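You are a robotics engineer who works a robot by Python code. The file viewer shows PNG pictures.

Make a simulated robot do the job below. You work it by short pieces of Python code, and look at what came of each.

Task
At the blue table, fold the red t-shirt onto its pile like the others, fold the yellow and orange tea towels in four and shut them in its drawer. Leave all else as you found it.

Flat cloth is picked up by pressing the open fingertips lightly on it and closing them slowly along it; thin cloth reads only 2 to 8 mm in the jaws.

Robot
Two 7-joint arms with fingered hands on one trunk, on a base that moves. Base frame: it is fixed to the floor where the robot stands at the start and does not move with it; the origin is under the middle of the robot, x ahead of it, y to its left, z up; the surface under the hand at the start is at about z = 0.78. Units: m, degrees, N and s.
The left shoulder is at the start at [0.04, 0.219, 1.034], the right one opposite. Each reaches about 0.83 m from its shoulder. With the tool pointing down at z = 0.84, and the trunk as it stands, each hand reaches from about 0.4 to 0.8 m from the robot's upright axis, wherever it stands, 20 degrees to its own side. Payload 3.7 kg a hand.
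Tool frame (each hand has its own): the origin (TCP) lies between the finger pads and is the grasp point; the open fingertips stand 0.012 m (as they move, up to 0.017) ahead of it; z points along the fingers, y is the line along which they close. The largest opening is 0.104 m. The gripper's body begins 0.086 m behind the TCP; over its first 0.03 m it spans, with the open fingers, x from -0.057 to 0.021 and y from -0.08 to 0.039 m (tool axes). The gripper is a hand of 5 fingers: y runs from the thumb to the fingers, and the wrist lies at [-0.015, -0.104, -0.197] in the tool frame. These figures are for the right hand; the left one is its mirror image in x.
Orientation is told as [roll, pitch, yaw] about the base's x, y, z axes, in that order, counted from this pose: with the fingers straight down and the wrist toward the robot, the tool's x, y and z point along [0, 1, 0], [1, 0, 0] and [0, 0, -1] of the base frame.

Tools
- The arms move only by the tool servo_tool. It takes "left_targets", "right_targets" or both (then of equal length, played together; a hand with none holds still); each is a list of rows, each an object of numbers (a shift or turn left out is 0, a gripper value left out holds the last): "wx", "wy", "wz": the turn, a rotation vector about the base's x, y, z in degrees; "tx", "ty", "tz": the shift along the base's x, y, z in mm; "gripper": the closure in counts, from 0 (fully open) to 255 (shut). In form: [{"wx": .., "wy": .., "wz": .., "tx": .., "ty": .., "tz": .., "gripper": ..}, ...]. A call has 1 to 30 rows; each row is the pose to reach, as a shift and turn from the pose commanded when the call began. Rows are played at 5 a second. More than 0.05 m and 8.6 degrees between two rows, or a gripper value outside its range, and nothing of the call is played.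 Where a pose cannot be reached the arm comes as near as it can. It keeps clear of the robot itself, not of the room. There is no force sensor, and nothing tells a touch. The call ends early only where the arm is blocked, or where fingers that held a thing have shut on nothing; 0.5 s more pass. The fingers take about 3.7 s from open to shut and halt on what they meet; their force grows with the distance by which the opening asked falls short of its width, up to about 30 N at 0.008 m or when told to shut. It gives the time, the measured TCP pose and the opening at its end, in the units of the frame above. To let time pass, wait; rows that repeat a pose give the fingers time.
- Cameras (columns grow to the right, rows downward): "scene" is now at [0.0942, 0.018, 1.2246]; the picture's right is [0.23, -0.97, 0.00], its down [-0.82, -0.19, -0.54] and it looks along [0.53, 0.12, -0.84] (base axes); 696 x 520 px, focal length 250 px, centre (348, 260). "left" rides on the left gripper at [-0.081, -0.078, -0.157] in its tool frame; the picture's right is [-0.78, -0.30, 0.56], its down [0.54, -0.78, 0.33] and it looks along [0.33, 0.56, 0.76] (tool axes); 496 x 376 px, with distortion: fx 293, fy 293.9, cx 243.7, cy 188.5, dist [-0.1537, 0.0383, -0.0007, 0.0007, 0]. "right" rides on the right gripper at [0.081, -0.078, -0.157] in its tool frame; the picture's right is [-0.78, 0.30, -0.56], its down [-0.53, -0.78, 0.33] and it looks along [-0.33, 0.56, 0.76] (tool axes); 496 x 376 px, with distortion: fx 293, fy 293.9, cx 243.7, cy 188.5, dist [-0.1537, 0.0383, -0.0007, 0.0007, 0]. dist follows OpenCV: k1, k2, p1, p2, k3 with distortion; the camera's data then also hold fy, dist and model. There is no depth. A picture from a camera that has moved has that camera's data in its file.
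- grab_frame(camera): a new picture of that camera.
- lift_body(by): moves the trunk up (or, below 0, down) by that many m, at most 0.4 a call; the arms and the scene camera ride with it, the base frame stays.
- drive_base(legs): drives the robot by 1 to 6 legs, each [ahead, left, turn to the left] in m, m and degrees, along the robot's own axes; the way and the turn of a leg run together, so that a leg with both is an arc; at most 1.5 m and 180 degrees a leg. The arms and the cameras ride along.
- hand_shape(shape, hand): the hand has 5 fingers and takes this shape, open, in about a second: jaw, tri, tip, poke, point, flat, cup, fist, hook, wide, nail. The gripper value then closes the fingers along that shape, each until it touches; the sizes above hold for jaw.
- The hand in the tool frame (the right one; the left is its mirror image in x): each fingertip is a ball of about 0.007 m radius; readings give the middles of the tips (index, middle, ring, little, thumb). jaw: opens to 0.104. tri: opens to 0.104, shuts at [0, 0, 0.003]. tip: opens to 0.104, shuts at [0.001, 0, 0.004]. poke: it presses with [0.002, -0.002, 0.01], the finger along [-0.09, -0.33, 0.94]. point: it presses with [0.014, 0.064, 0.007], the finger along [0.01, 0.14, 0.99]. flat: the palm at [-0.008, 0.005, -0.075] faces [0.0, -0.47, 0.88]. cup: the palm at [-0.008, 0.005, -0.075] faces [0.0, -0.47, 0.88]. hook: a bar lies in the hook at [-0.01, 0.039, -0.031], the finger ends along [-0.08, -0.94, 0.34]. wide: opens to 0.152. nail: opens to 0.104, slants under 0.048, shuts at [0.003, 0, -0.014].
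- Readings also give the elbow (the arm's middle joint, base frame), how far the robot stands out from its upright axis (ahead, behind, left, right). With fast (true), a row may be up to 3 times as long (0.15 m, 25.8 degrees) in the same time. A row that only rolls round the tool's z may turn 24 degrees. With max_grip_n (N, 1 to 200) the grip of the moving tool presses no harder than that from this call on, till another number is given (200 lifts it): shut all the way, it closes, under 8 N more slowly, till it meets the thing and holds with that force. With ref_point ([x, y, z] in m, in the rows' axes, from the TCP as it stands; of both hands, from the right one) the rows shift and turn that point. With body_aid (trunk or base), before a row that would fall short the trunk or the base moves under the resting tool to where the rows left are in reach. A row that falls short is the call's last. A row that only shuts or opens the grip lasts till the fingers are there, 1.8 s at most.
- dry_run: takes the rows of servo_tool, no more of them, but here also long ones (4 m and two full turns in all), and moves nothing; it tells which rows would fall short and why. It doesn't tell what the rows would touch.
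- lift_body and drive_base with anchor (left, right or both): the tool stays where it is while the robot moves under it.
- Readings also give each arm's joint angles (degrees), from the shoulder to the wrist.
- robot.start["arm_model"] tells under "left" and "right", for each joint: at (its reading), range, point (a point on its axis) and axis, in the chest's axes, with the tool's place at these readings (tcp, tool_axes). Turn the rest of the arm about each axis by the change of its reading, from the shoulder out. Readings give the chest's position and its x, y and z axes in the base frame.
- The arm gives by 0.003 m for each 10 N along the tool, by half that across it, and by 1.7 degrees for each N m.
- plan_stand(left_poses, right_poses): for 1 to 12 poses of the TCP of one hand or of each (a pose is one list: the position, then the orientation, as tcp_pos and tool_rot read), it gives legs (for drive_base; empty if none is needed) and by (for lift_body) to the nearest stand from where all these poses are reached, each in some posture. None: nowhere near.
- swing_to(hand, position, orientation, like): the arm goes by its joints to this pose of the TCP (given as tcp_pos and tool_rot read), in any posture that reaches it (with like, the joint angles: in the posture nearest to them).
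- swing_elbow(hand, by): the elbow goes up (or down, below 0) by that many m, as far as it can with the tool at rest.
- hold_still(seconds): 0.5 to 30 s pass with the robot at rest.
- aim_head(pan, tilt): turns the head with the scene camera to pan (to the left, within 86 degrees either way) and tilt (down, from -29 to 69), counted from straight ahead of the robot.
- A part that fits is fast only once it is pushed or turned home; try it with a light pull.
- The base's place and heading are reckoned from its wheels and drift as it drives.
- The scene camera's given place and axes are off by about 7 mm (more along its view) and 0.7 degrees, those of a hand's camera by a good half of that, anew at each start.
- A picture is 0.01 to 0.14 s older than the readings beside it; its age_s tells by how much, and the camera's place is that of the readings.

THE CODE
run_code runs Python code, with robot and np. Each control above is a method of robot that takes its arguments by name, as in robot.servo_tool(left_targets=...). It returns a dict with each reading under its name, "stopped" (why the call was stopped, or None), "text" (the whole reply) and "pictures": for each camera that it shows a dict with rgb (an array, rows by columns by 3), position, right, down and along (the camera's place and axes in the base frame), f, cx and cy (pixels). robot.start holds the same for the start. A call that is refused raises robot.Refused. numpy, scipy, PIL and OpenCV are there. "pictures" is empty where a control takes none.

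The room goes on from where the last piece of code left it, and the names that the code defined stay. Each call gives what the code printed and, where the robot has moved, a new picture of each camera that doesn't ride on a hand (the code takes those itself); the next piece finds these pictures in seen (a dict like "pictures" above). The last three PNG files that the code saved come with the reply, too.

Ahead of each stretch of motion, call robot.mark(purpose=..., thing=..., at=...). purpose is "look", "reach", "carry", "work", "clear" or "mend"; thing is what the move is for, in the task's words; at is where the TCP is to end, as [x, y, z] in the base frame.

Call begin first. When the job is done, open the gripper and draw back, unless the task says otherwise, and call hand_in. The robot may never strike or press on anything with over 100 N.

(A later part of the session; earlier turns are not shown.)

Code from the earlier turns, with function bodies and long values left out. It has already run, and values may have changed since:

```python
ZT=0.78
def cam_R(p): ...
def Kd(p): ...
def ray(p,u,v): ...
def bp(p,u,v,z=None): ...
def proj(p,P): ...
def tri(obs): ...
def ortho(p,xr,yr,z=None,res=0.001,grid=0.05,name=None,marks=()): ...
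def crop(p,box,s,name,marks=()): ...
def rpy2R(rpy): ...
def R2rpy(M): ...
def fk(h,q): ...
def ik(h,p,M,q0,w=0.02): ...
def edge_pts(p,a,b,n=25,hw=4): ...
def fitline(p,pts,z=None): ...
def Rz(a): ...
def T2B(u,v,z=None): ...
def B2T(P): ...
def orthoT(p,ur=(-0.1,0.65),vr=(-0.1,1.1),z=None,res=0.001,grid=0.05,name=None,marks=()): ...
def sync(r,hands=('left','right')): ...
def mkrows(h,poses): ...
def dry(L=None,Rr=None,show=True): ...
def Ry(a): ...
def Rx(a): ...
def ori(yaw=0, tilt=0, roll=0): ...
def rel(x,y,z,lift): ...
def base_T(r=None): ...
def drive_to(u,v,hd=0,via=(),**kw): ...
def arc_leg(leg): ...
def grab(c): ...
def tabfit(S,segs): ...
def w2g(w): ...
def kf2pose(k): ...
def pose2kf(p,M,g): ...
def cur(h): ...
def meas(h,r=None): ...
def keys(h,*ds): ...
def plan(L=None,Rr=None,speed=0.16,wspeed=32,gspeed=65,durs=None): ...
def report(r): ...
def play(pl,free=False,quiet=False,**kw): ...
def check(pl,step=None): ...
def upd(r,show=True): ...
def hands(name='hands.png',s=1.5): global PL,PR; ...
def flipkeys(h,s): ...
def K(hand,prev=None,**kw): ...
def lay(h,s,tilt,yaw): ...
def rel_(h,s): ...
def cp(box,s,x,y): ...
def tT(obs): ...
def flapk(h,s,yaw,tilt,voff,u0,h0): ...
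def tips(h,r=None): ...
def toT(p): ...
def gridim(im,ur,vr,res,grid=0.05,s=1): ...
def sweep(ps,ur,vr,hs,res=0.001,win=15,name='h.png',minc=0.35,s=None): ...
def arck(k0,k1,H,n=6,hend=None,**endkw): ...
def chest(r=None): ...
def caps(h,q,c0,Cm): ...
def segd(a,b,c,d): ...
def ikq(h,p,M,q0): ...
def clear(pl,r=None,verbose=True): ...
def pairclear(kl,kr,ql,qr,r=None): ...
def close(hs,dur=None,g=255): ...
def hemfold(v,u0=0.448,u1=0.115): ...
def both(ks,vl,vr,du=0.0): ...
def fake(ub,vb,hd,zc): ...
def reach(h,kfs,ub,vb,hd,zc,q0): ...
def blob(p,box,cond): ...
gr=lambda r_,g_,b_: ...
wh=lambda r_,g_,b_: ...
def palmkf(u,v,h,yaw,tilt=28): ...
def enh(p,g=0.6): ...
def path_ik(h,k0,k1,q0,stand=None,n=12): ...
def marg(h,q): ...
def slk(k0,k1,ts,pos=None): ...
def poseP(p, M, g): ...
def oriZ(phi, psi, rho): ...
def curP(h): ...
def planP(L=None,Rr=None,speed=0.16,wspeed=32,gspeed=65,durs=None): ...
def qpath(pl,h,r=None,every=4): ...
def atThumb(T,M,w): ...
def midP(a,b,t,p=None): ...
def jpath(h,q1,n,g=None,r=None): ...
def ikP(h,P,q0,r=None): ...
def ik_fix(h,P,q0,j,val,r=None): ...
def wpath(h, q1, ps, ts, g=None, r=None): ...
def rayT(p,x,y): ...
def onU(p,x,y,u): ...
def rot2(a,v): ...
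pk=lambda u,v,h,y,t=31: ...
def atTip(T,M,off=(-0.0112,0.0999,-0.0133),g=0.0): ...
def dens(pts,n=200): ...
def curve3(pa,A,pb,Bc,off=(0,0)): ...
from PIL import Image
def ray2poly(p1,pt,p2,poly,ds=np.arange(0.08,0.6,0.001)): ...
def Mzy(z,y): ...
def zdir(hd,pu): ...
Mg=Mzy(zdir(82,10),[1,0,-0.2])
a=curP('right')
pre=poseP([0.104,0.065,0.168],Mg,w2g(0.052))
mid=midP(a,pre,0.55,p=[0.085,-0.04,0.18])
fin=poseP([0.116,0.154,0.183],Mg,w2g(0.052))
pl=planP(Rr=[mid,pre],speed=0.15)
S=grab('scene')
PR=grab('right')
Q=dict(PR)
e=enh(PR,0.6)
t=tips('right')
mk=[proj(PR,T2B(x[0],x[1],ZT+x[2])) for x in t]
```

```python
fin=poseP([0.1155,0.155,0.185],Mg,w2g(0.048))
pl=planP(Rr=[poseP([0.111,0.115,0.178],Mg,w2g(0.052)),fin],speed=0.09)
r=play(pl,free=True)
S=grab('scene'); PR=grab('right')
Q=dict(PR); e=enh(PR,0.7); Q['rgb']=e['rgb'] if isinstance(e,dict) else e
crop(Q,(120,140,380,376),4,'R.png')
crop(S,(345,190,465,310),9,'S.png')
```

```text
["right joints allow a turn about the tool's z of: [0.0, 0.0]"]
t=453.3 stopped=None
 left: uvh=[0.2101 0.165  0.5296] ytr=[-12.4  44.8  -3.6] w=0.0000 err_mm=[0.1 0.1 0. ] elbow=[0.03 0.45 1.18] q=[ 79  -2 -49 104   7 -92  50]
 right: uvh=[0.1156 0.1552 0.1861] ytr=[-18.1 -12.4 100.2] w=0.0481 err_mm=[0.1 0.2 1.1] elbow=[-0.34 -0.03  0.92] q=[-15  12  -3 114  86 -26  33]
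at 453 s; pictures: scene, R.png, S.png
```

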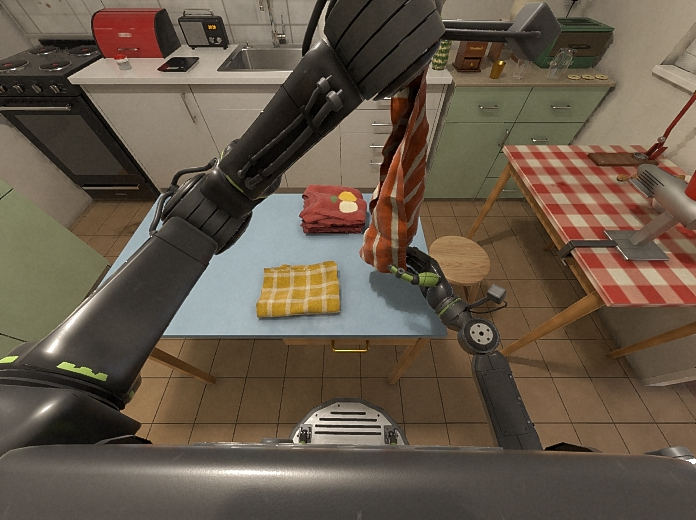

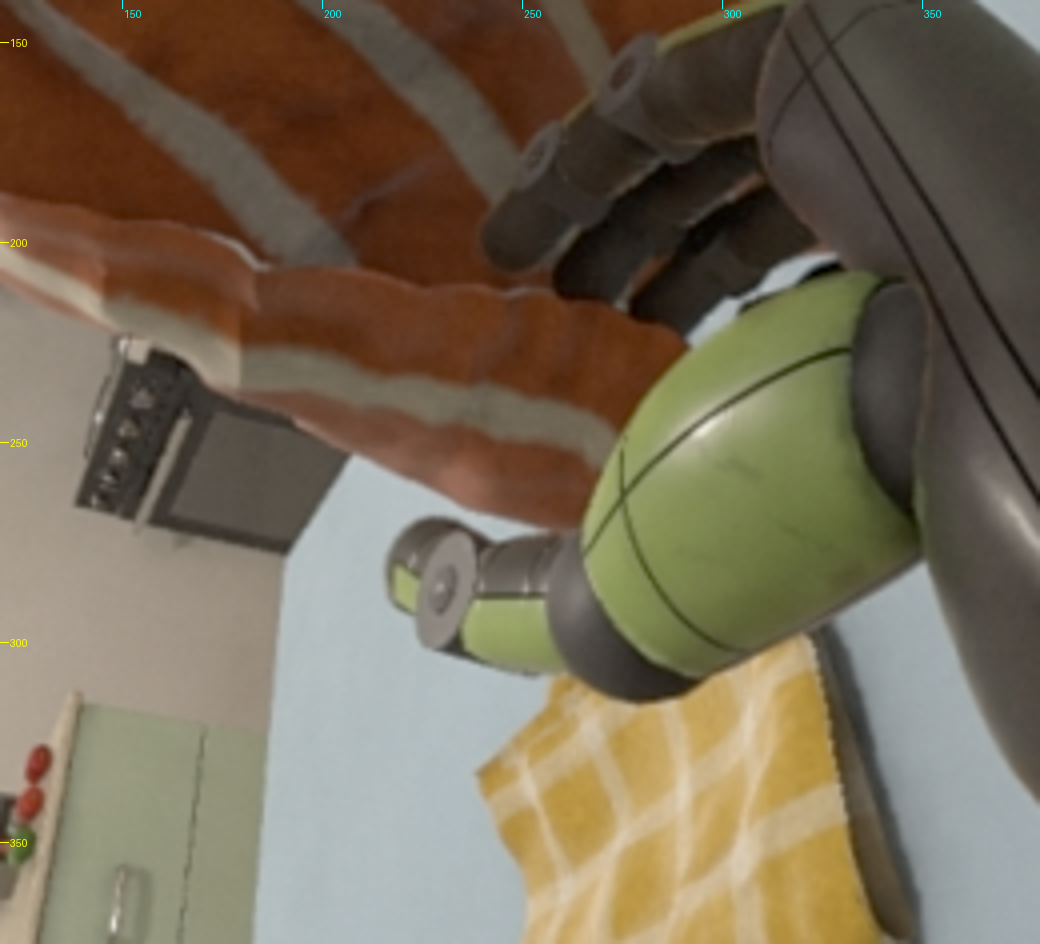

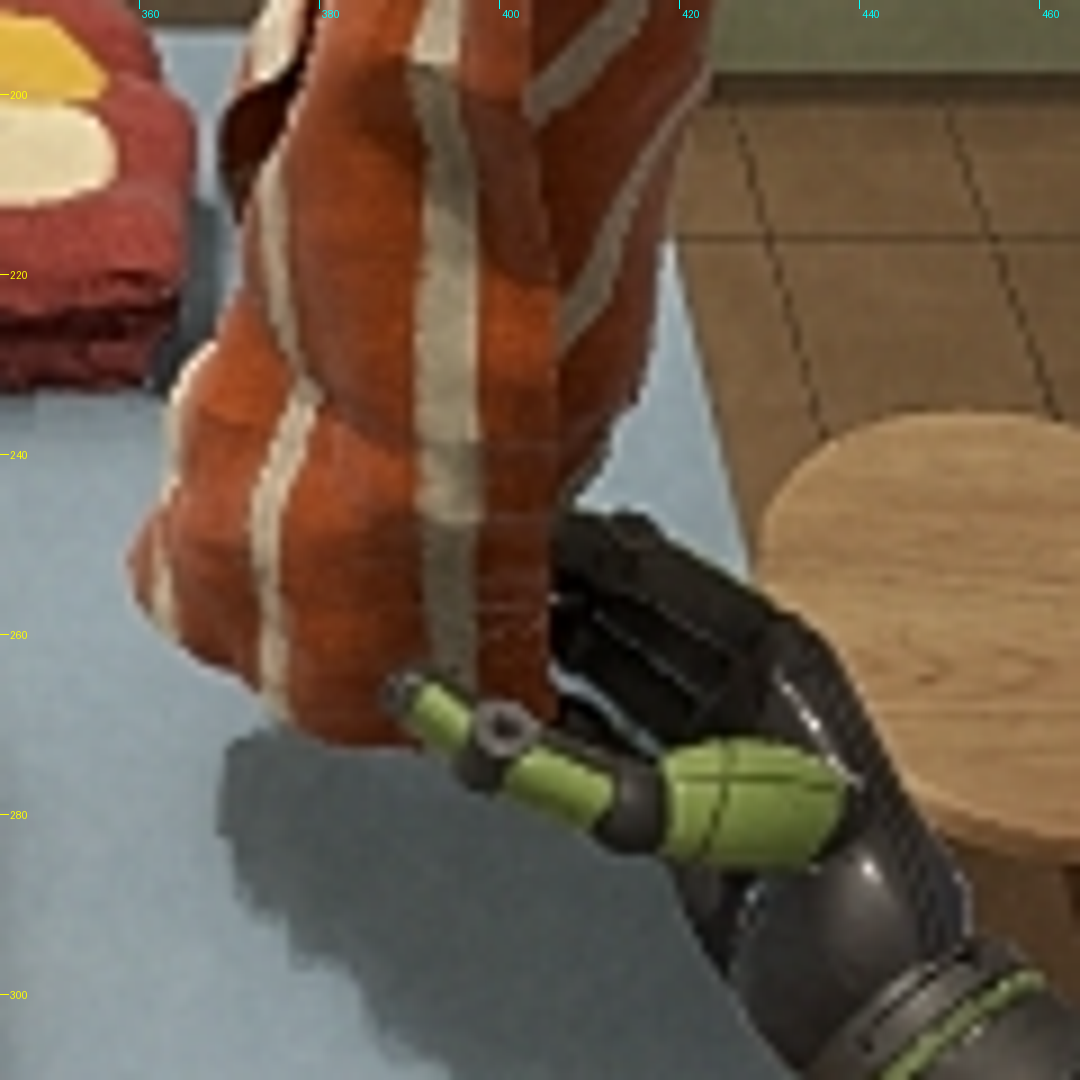

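```python
r=close(['right'])
S=grab('scene'); PR=grab('right')
Q=dict(PR); e=enh(PR,0.7); Q['rgb']=e['rgb'] if isinstance(e,dict) else e
crop(Q,(120,140,380,376),4,'R.png')
crop(S,(345,190,465,310),9,'S.png')
```

```text
["right joints allow a turn about the tool's z of: [0.0, 0.0]"]
t=457.4 stopped=None
 left: uvh=[0.2101 0.165  0.5295] ytr=[-12.4  44.8  -3.6] w=0.0000 err_mm=[ 0.1  0.1 -0.1] elbow=[0.03 0.45 1.18] q=[ 79  -2 -49 104   7 -92  50]
 right: uvh=[0.1154 0.1551 0.1859] ytr=[-18.1 -12.4 100.2] w=0.0020 err_mm=[-0.2 -0.1 -0.2] elbow=[-0.34 -0.03  0.92] q=[-15  12  -3 114  86 -26  33]
right [[5.9, 8.2, 4.4], [-11.1, 7.0, 2.1], [-28.0, 3.2, 0.2], [-0.8, -2.0, 1.0]]
at 458 s; pictures: scene, R.png, S.png
```

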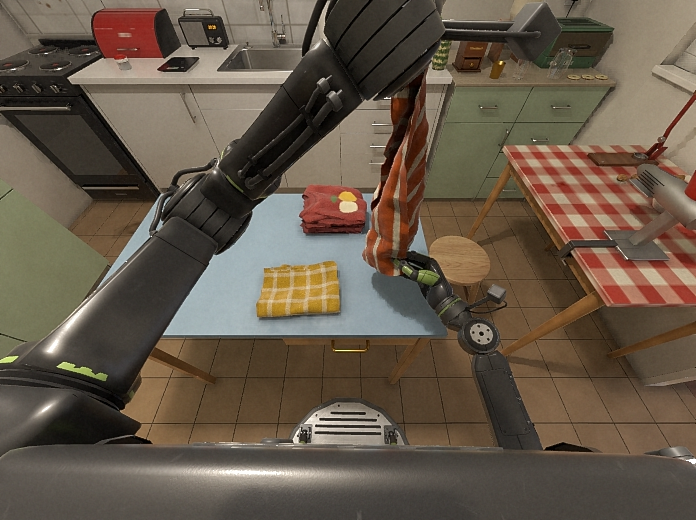

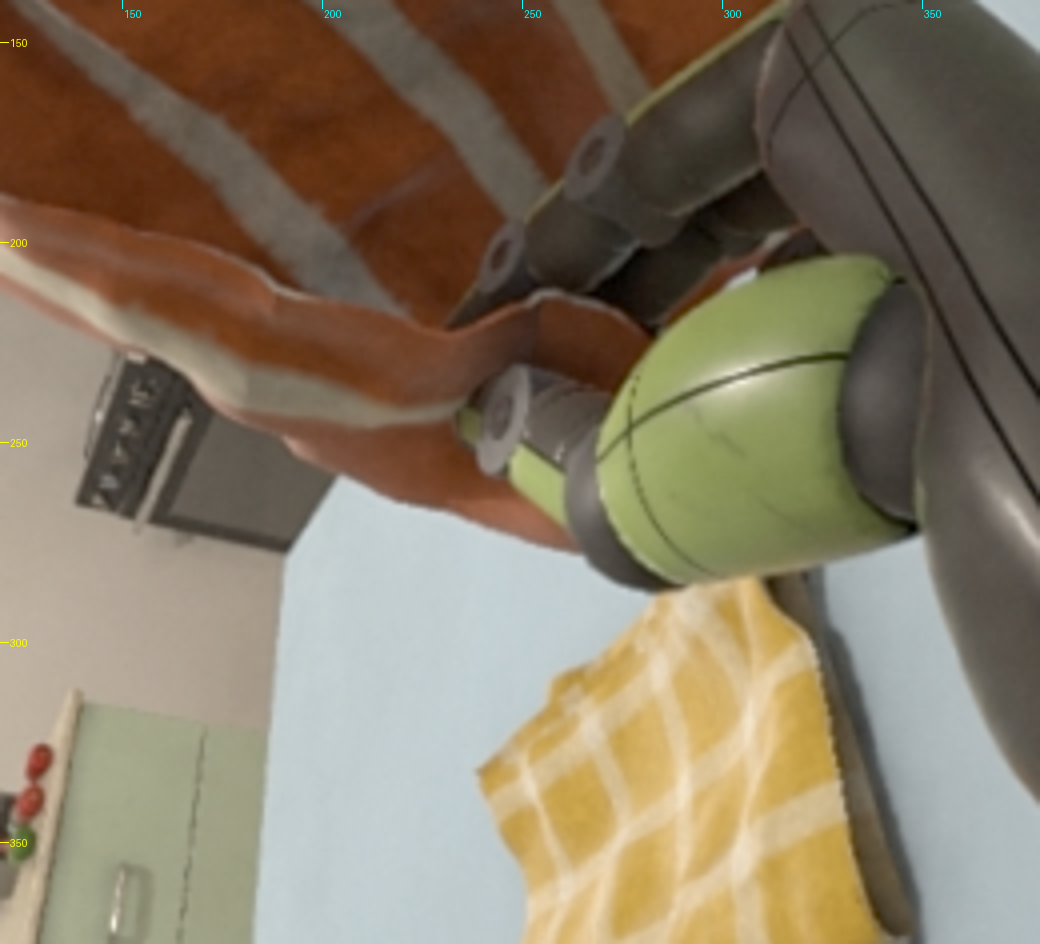

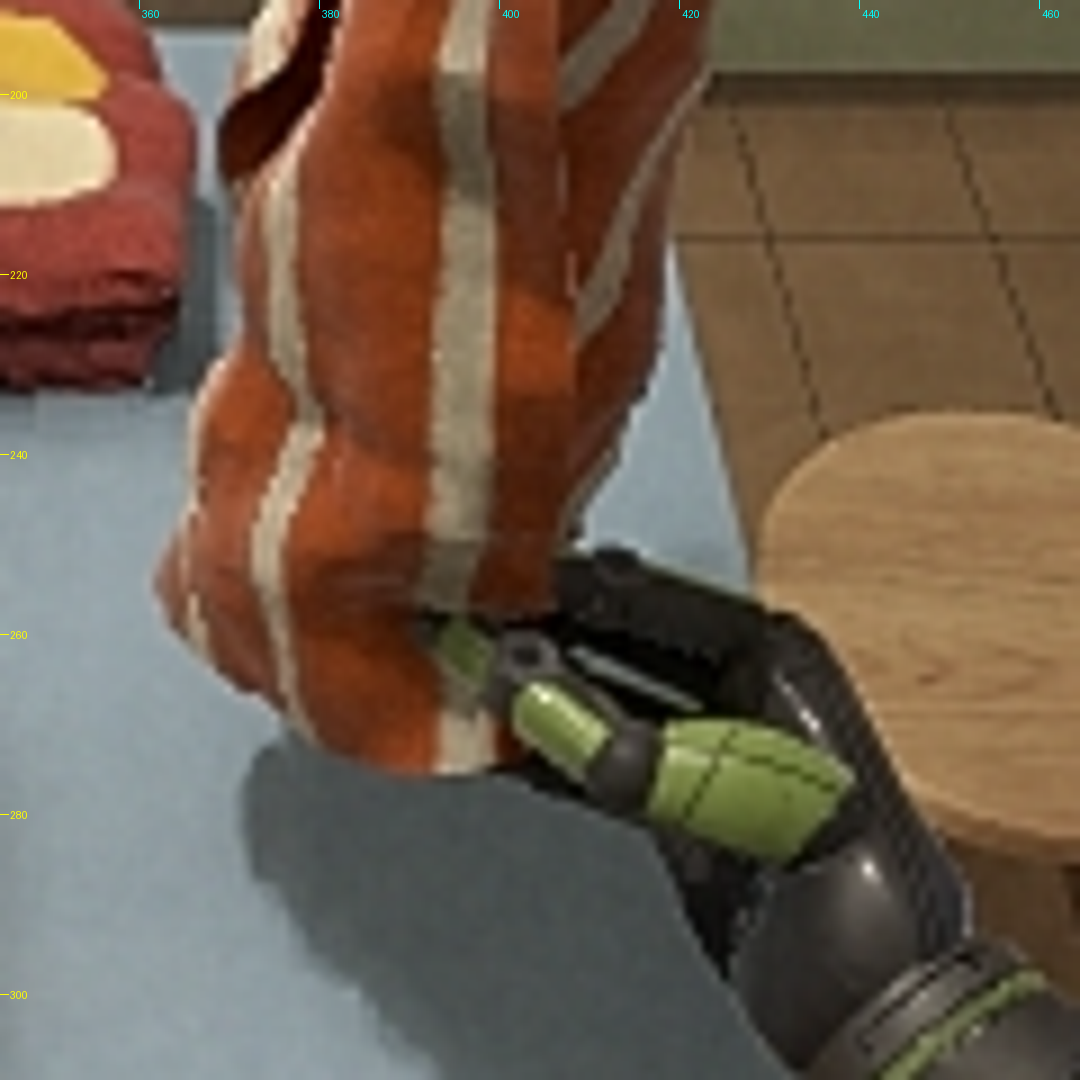

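```python
def kP(u,v,h,yaw,tilt,roll,g=255): return kf2pose(np.array([u,v,h,yaw,tilt,roll,g],float))
aL=curP('left'); aR=curP('right')
bL=kP(0.105,0.433,0.42,-20,35,-10); bR=kP(0.105,0.083,0.42,20,35,10)
Ls=[];Rs=[]
for t in (0.33,0.66):
    th=t*np.pi/2
    c=np.array([0.163,0.16,0.358])*(1-t)+np.array([0.105,0.258,0.42])*t
    d=np.array([0.266*(1-t),np.sin(th),np.cos(th)]); d=d/np.linalg.norm(d)*0.345/2
    Ls.append(midP(aL,bL,t,p=c+d)); Rs.append(midP(aR,bR,t,p=c-d)); print(np.round(c+d,3),np.round(c-d,3))
pl=planP(L=Ls+[bL],Rr=Rs+[bR],speed=0.16)
print(check(pl)); clear(pl); qpath(pl,'right',every=2); qpath(pl,'left',every=4)
print(np.round([np.linalg.norm(a[0]-b[0]) for a,b in zip(pl['left'],pl['right'])],3))
print(robot.start['arm_model']['right']['range'])
```

```text
[0.174 0.276 0.526] [0.114 0.108 0.231]
[0.14  0.373 0.486] [0.109 0.077 0.311]
16 rows (step 1 ): ['every row is in reach']
True
arm-arm (np.float64(0.255), (0, 'Lwrist', 'Rupper')) table (np.float64(0.097), (0, 'Rwrist')) ikerr 0.0003
right 1 [-14.  17.  -2. 117.  80. -28.  35.] 0.0002 [-0.34 -0.06  0.92]
right 3 [-12.  24.   1. 121.  73. -32.  36.] 0.0 [-0.32 -0.09  0.94]
right 5 [-10.  29.   4. 126.  69. -35.  36.] 0.0003 [-0.31 -0.12  0.95]
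right 7 [ -8.  35.   7. 130.  66. -40.  37.] 0.0 [-0.3  -0.15  0.97]
right 9 [ -3.  41.   8. 134.  62. -47.  38.] 0.0 [-0.27 -0.17  0.99]
right 11 [  8.  48.   6. 139.  57. -55.  41.] 0.0 [-0.24 -0.2   1.02]
right 13 [ 25.  55.  -1. 141.  57. -64.  42.] 0.0 [-0.19 -0.22  1.07]
right 15 [ 39.  56.  -8. 141.  59. -71.  40.] 0.0 [-0.15 -0.22  1.1 ]
left 3 [ 75.  10. -39. 118.  19. -96.  45.] 0.0 [0.02 0.52 1.16]
left 7 [ 68.  22. -27. 129.  34. -97.  41.] 0.0 [-0.    0.59  1.13]
left 11 [ 55.  32. -13. 136.  47. -93.  36.] 0.0 [-0.06  0.64  1.08]
left 15 [ 37.  39.   1. 140.  57. -86.  29.] 0.0003 [-0.12  0.68  1.04]
[0.351 0.346 0.343 0.343 0.345 0.346 0.346 0.346 0.346 0.346 0.344 0.34
 0.339 0.341 0.346 0.35 ]
[[-66.0, 170.0], [-23.0, 147.0], [-147.0, 147.0], [2.0, 144.0], [-164.0, 164.0], [-115.0, 115.0], [-172.0, 172.0]]
at 458 s; pictures: scene
```

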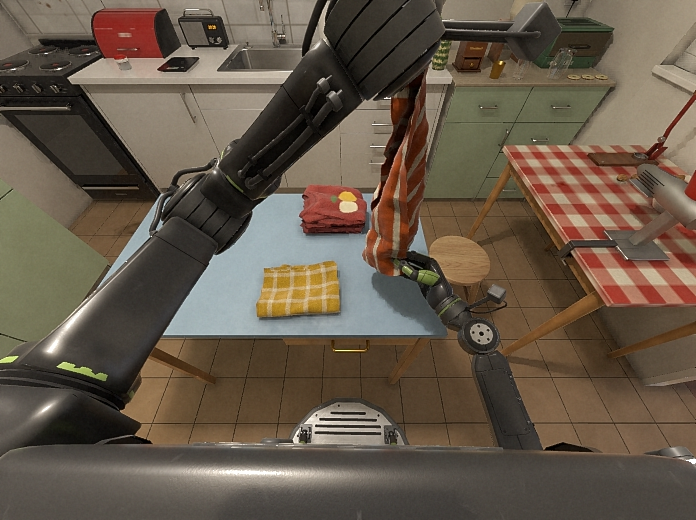

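```python
bL=kP(0.14,0.433,0.41,-20,35,-10); bR=kP(0.14,0.083,0.41,20,35,10)
Ls=[];Rs=[]
for t in (0.33,0.66):
    th=t*np.pi/2
    c=np.array([0.163,0.16,0.358])*(1-t)+np.array([0.14,0.258,0.41])*t
    d=np.array([0.266*(1-t),np.sin(th),np.cos(th)]); d=d/np.linalg.norm(d)*0.347/2
    Ls.append(midP(aL,bL,t,p=c+d)); Rs.append(midP(aR,bR,t,p=c-d))
pl=planP(L=Ls+[bL],Rr=Rs+[bR],speed=0.15)
robot.mark(purpose='work', thing='orange tea towel', at=[float(x) for x in T2B(0.14,0.083,ZT+0.41)])
r=play(pl,free=True)
S=grab('scene'); PL=grab('left'); PR=grab('right')
hands()
crop(S,(200,60,520,340),4,'S.png')
```

```text
["left joints allow a turn about the tool's z of: [210.0, -120.0]", "right joints allow a turn about the tool's z of: [120.0, -210.0]"]
t=462.2 stopped=None
 left: uvh=[0.1402 0.4343 0.4098] ytr=[-19.8  35.1 -10.2] w=0.0000 err_mm=[ 0.2  1.3 -0.2] elbow=[-0.16  0.74  1.11] q=[ 41  57 -16 135  56 -64  38]
 right: uvh=[0.1398 0.0836 0.4087] ytr=[20.1 35.1 10.1] w=0.0020 err_mm=[-0.2  0.6 -1.3] elbow=[-0.14 -0.21  1.08] q=[ 38  52 -11 135  56 -68  34]
at 463 s; pictures: scene, hands.png, S.png
```

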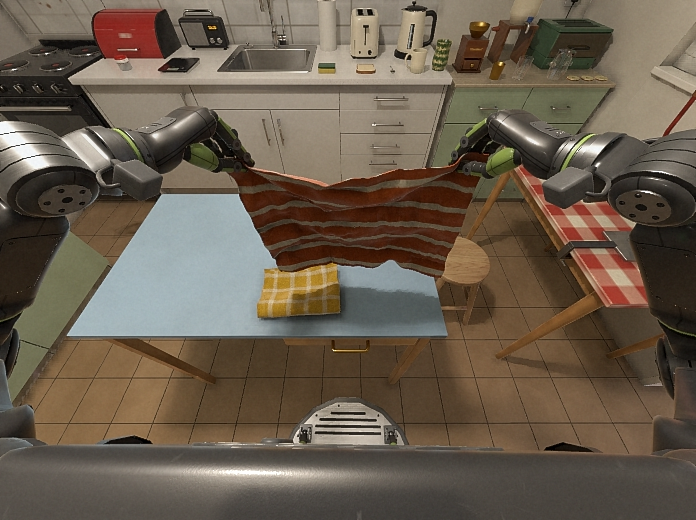

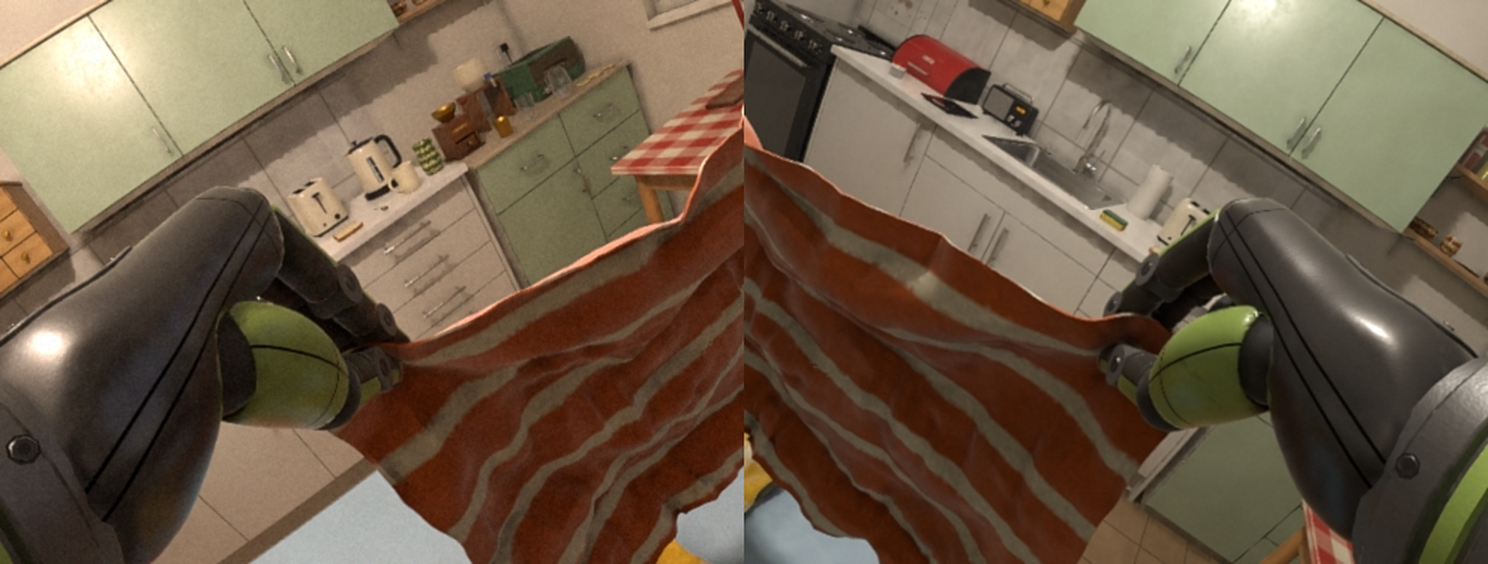

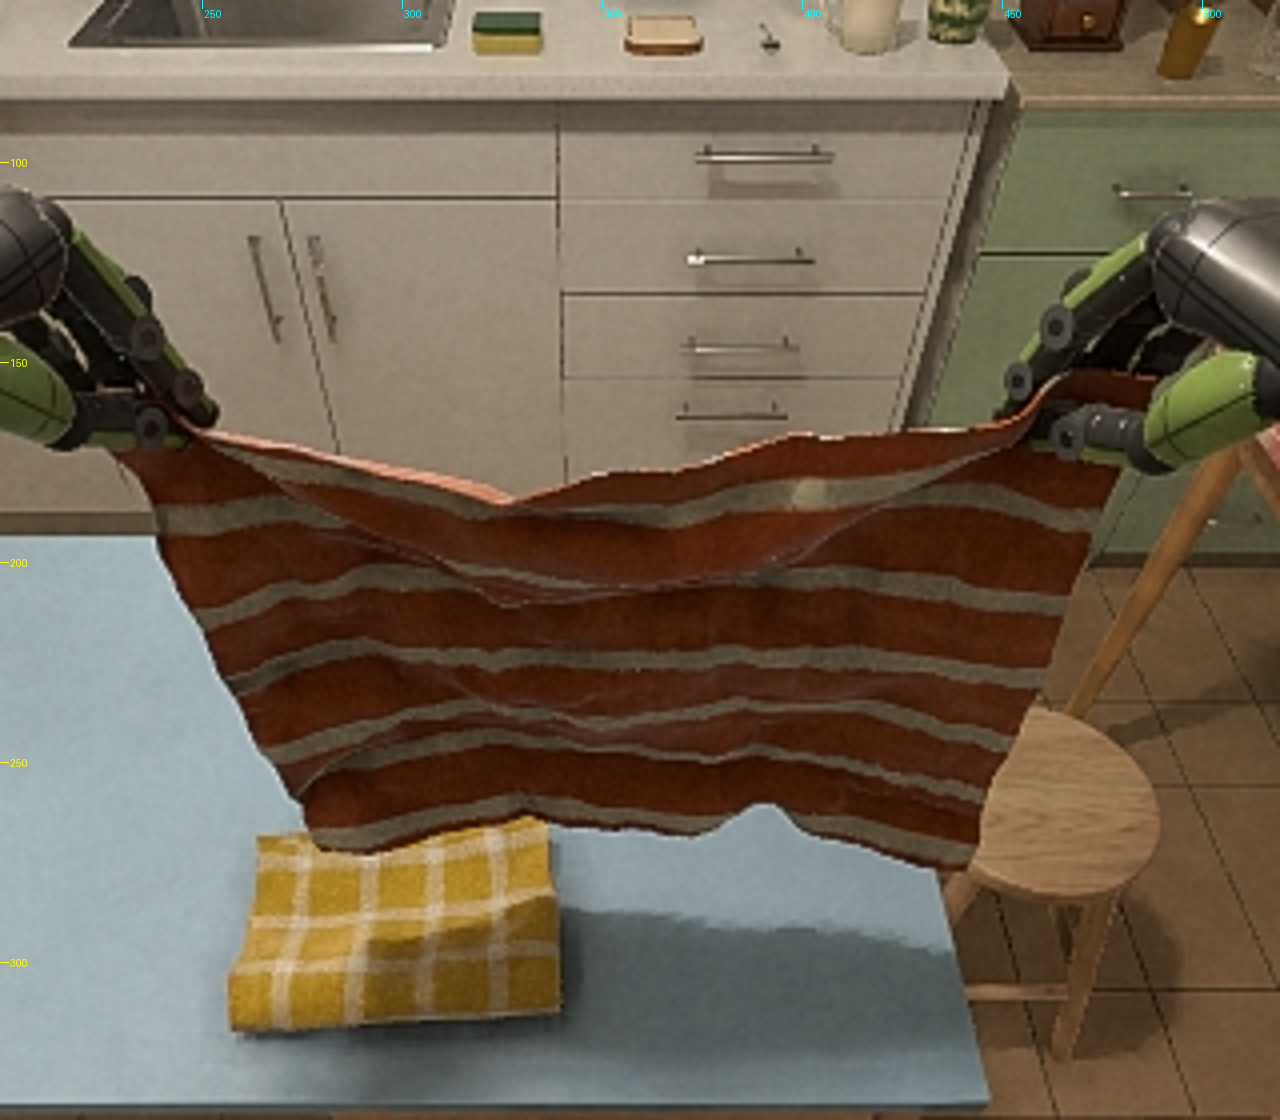

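```python
S=grab('scene'); PL=grab('left'); PR=grab('right')
crop(S,(200,130,520,300),4,'S.png')
for px in [(278,272),(444,276),(228,172),(479,176),(250,167),(327,185),(398,168),(455,165)]:
    print(px,np.round(onU(S,px[0],px[1],0.145),3))
for px in [(140,261),(70,360),(0,175),(15,140)]:
    pass
for px in [(112,266),(40,372),(0,430)]:
    print(px,np.round(B2T(bp(S,px[0],px[1],0.08)),2))
hands()
```

```text
(278, 272) [0.145 0.451 0.076]
(444, 276) [ 0.145 -0.003  0.061]
(228, 172) [0.145 0.465 0.386]
(479, 176) [0.145 0.036 0.38 ]
(250, 167) [0.145 0.425 0.396]
(327, 185) [0.145 0.298 0.361]
(398, 168) [0.145 0.177 0.395]
(455, 165) [0.145 0.085 0.401]
(112, 266) [0.69 1.81 0.08]
(40, 372) [0.05 1.8  0.08]
(0, 430) [-0.19  1.81  0.08]
at 463 s; pictures: S.png, hands.png
```

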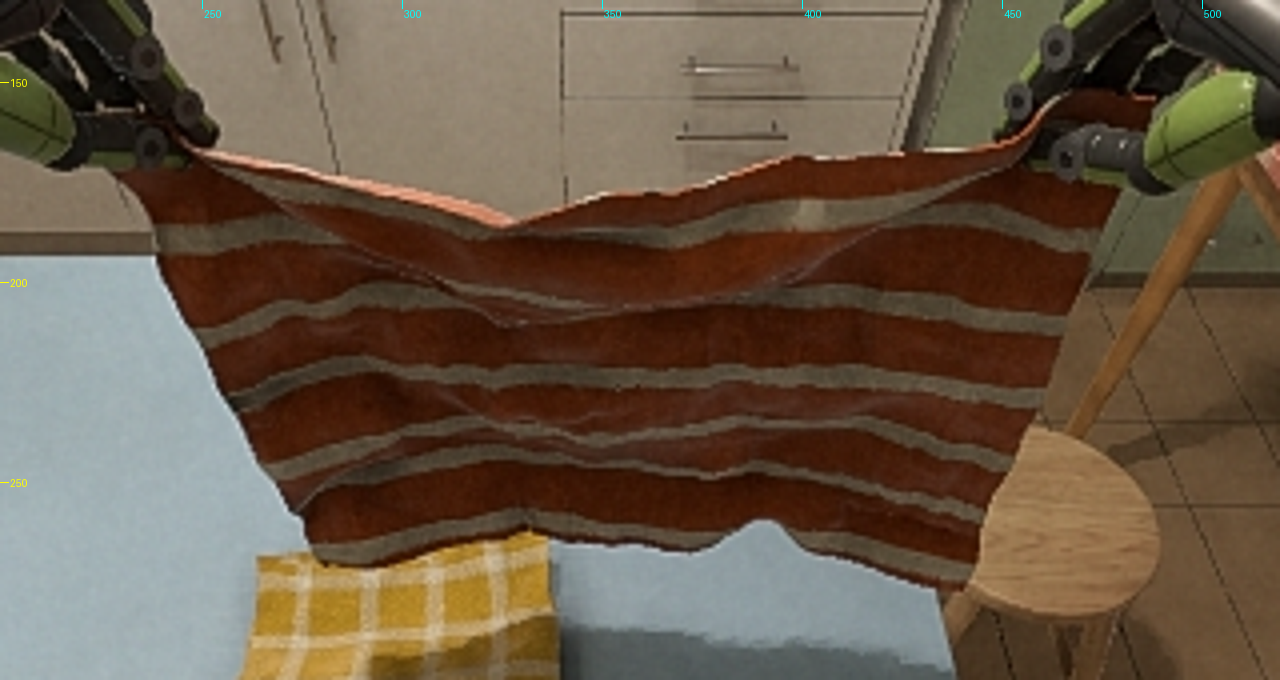

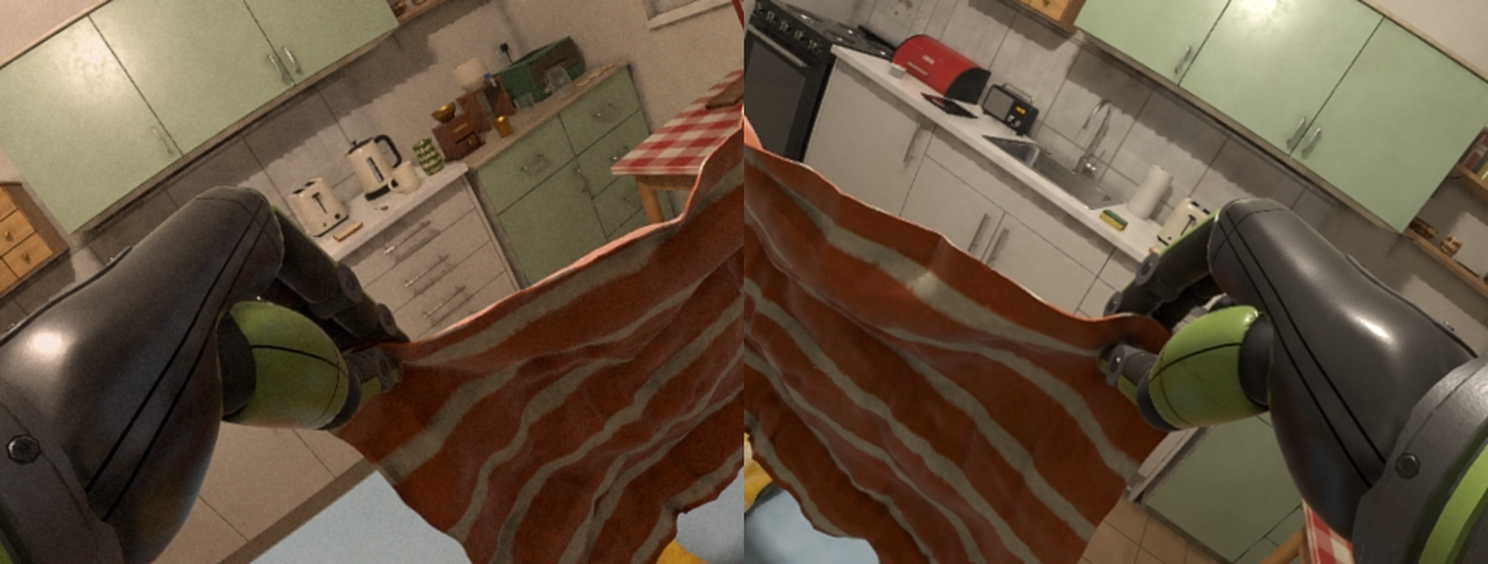

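```python
robot.mark(purpose='carry', thing='orange tea towel', at=[float(x) for x in T2B(-0.065,0.61,ZT+0.41)])
r=robot.drive_base(legs=[arc_leg(drive_to(-0.53,0.787,0)[0])]); upd(r)
S=grab('scene')
crop(S,(150,100,560,400),3,'S.png')
o=orthoT(S,ur=(-0.15,0.65),vr=(0.2,1.15),name='ortho.png')
```

```text
t=466.6 stopped=None
 left: uvh=[-0.0559  0.9491  0.4096] ytr=[-20.   35.  -10.2] w=0.0000 err_mm=[0. 0. 0.] elbow=[-0.35  1.26  1.1 ] q=[ 41  56 -16 135  56 -64  38]
 right: uvh=[-0.0568  0.5986  0.4083] ytr=[19.8 35.1 10.2] w=0.0020 err_mm=[0. 0. 0.] elbow=[-0.34  0.31  1.08] q=[ 38  52 -11 135  56 -68  34]
 base [-0.521  0.78   0.1  ] chest z 1.2273
at 467 s; pictures: scene, S.png, ortho.png
```

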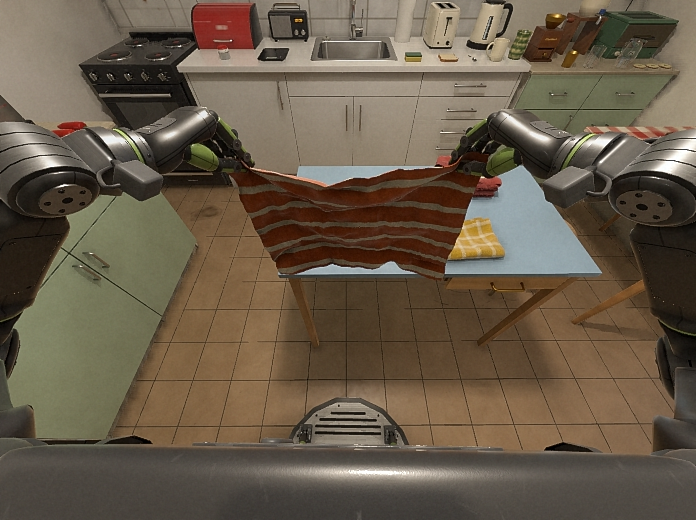

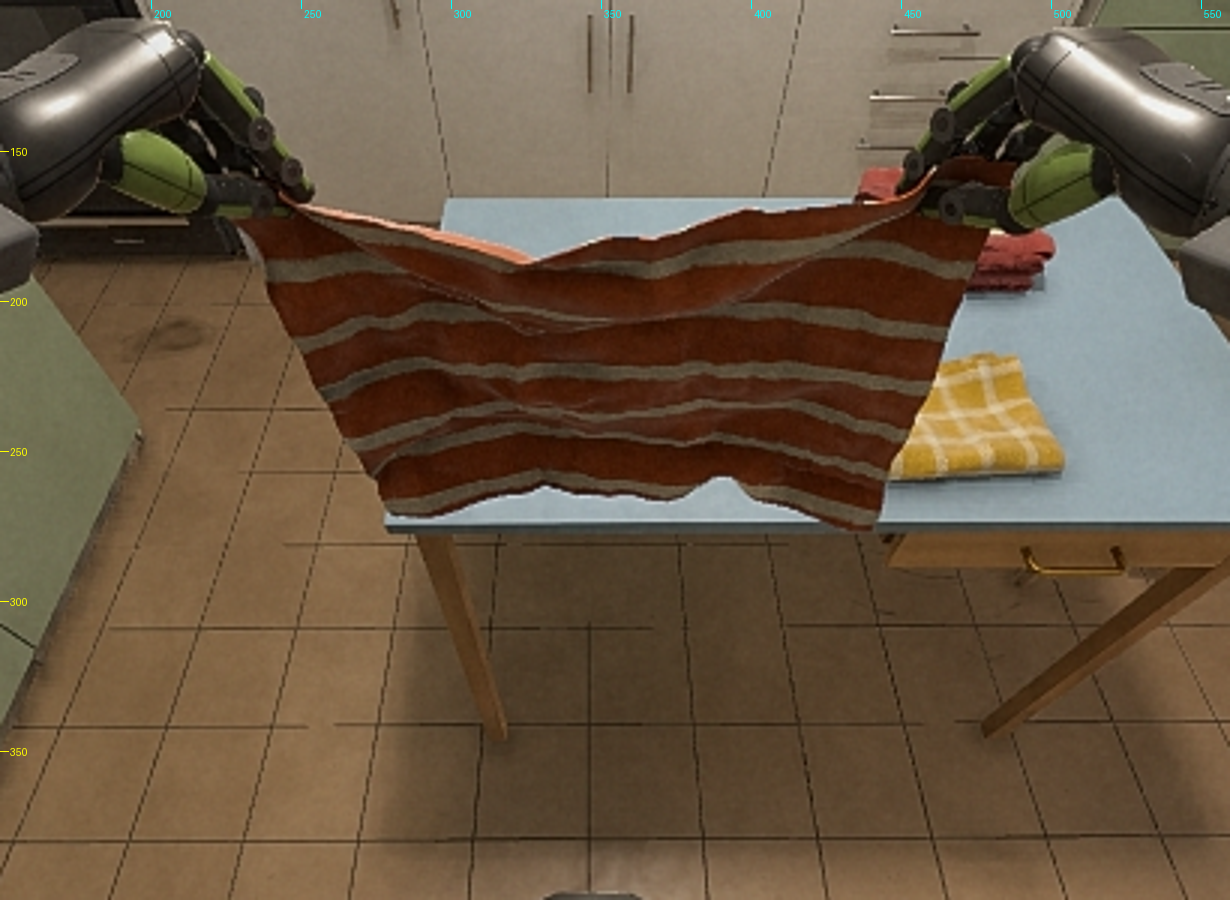

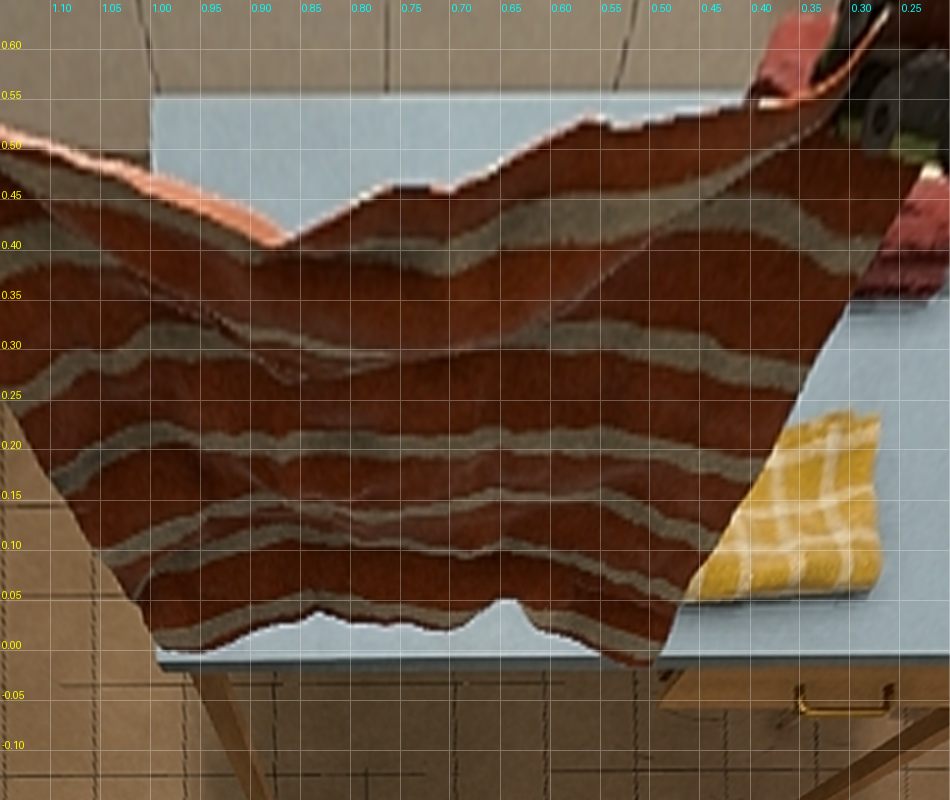

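```python
vL,vR=0.964,0.602
kl=keys('left',dict(u=-0.09,v=0.958,h=0.312,tilt=30),dict(u=-0.083,v=vL,h=0.142,tilt=22),dict(u=-0.012,v=vL,h=0.092,tilt=15),dict(u=0.175,v=vL,h=0.078,tilt=6))
kr=keys('right',dict(u=-0.09,v=0.601,h=0.30,tilt=30),dict(u=-0.085,v=vR,h=0.13,tilt=22),dict(u=-0.02,v=vR,h=0.085,tilt=15),dict(u=0.163,v=vR,h=0.075,tilt=6))
pl=plan(L=kl,Rr=kr,speed=0.14)
ok=check(pl); clear(pl); qpath(pl,'right',every=5)
```

```text
20 rows (step 1 ): ['every row is in reach']
arm-arm (np.float64(0.267), (19, 'Lcam', 'Rcam')) table (np.float64(0.11), (19, 'Rpalm')) ikerr 0.0001
right 4 [  9.  52.  -9. 140.  42. -56.  32.] 0.0 [-0.43  0.31  1.04]
right 9 [ -1.  46. -18. 126.  33. -43.  23.] 0.0 [-0.46  0.33  1.  ]
right 14 [ 26.  36. -32.  94.  45. -49.  11.] 0.0 [-0.35  0.38  1.  ]
right 19 [ 53.  18. -37.  45.  58. -48. -13.] 0.0 [-0.23  0.47  1.06]
at 470 s; pictures: scene
```

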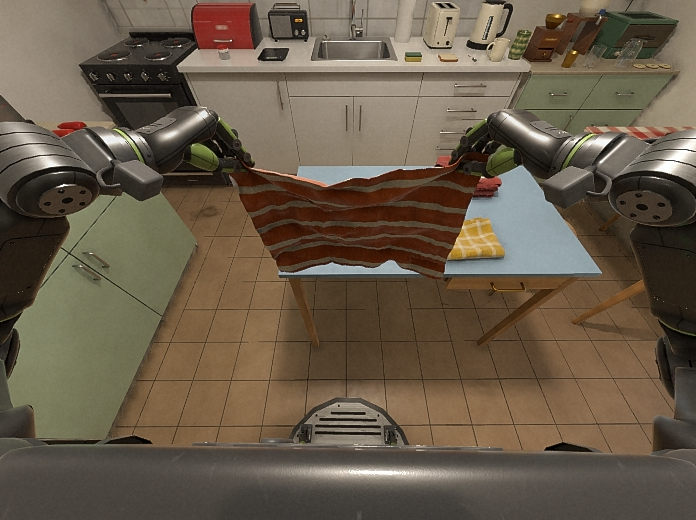

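```python
robot.mark(purpose='work', thing='orange tea towel', at=[float(x) for x in T2B(0.345,vR,ZT+0.075)])
r=play(pl,free=True)
S=grab('scene'); PL=grab('left'); PR=grab('right')
hands()
crop(S,(220,150,520,350),4,'S.png')
```

```text
["left joints allow a turn about the tool's z of: [10.0, -80.0]", "right joints allow a turn about the tool's z of: [80.0, -20.0]"]
t=474.7 stopped=None
 left: uvh=[0.1751 0.9664 0.0776] ytr=[-19.7   6.1 -10.3] w=0.0000 err_mm=[ 0.1  2.4 -0.4] elbow=[-0.22  1.08  1.07] q=[ 57  18 -40  39  65 -46 -18]
 right: uvh=[0.1621 0.6028 0.0752] ytr=[19.9  6.  10. ] w=0.0017 err_mm=[-0.9  0.8  0.2] elbow=[-0.23  0.47  1.05] q=[ 52  18 -36  48  57 -49 -12]
at 477 s; pictures: scene, hands.png, S.png
```

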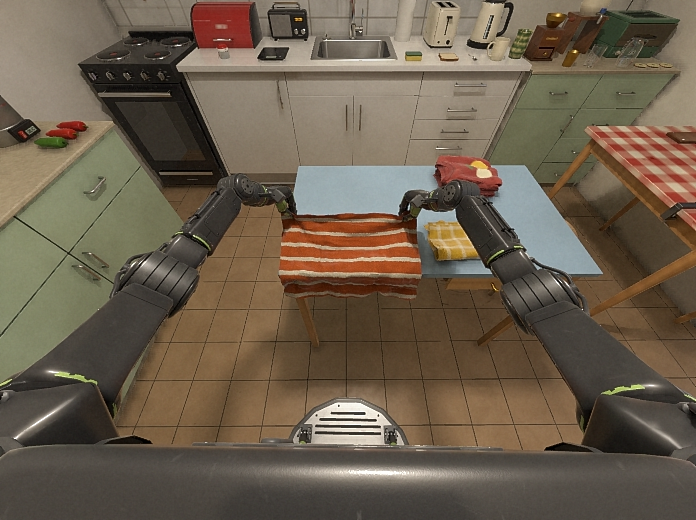

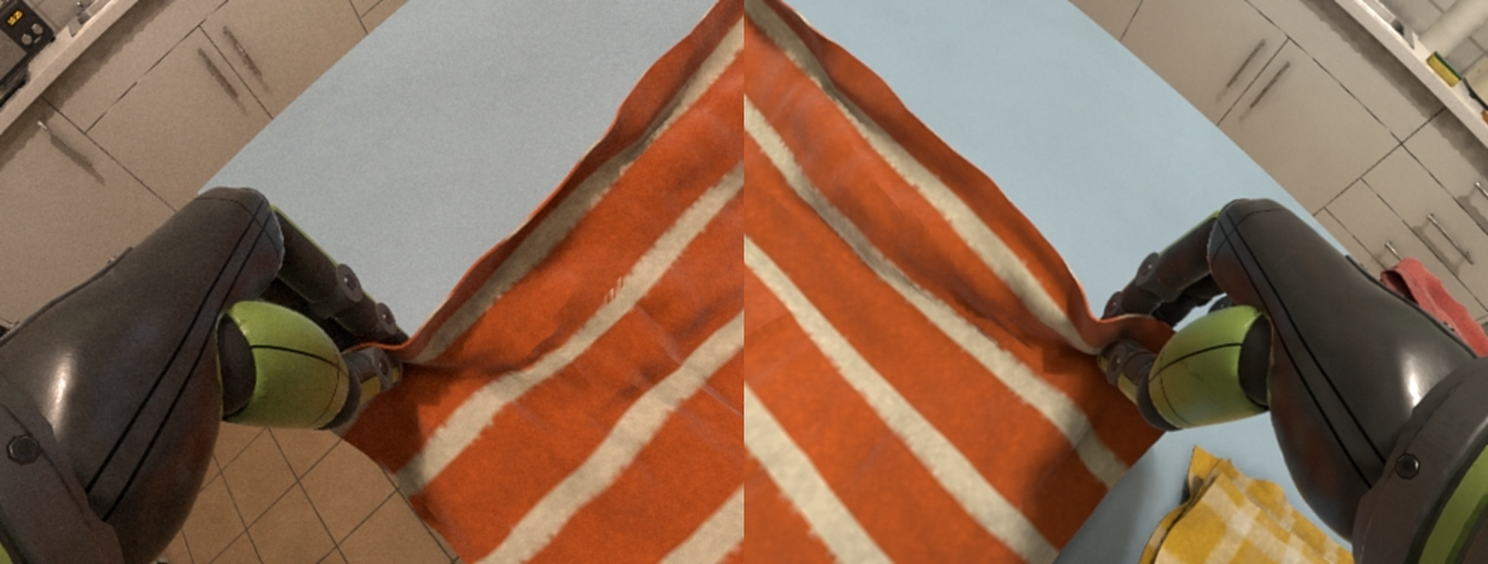

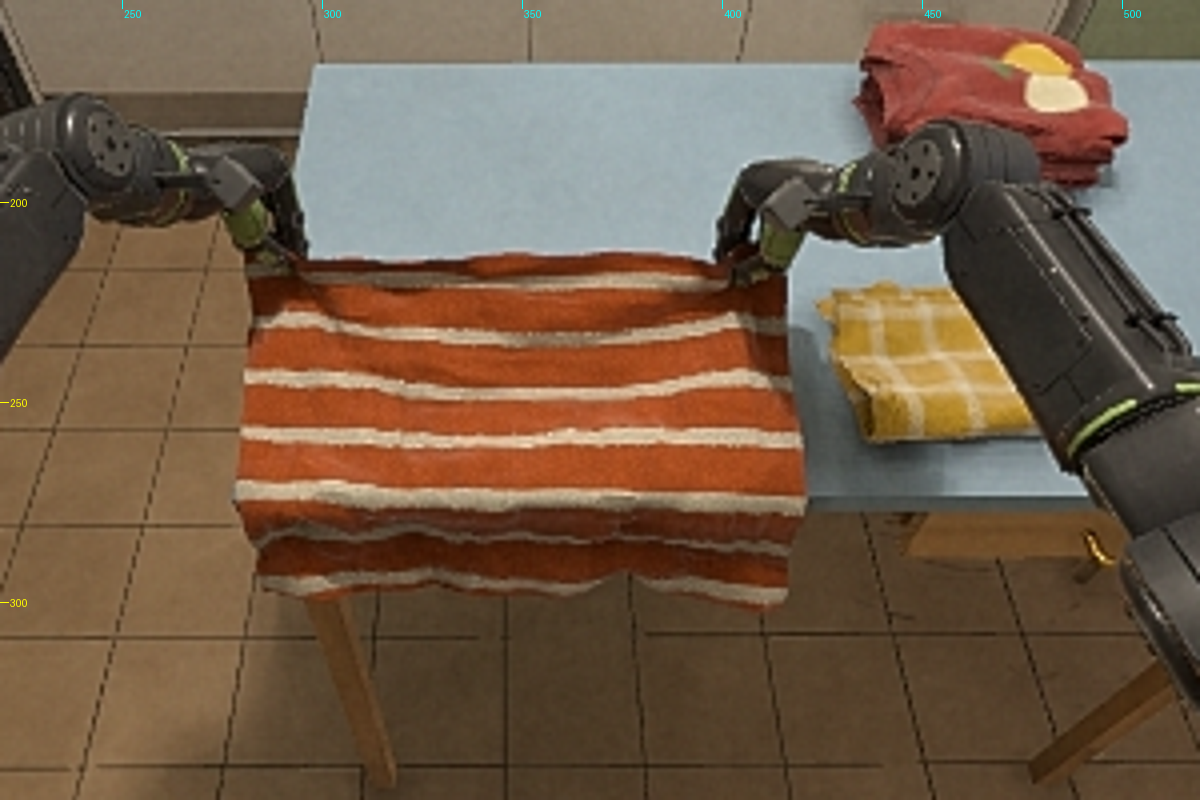

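```python
r=robot.drive_base(legs=[arc_leg(drive_to(-0.335,0.768,0)[0])]); upd(r)
S=grab('scene'); PL=grab('left'); PR=grab('right')
hands()
o=orthoT(S,ur=(-0.1,0.5),vr=(0.4,1.1),res=0.0006,name='ortho.png')
```

```text
t=479.0 stopped=None
 left: uvh=[0.3581 0.9535 0.0777] ytr=[-19.9   6.1 -10.3] w=0.0000 err_mm=[0. 0. 0.] elbow=[-0.04  1.07  1.07] q=[ 57  18 -40  40  64 -46 -18]
 right: uvh=[0.3445 0.5901 0.075 ] ytr=[19.7  6.  10. ] w=0.0017 err_mm=[0. 0. 0.] elbow=[-0.05  0.46  1.05] q=[ 52  19 -36  48  57 -49 -12]
 base [-0.342  0.767 -0.1  ] chest z 1.2271
at 480 s; pictures: scene, hands.png, ortho.png
```

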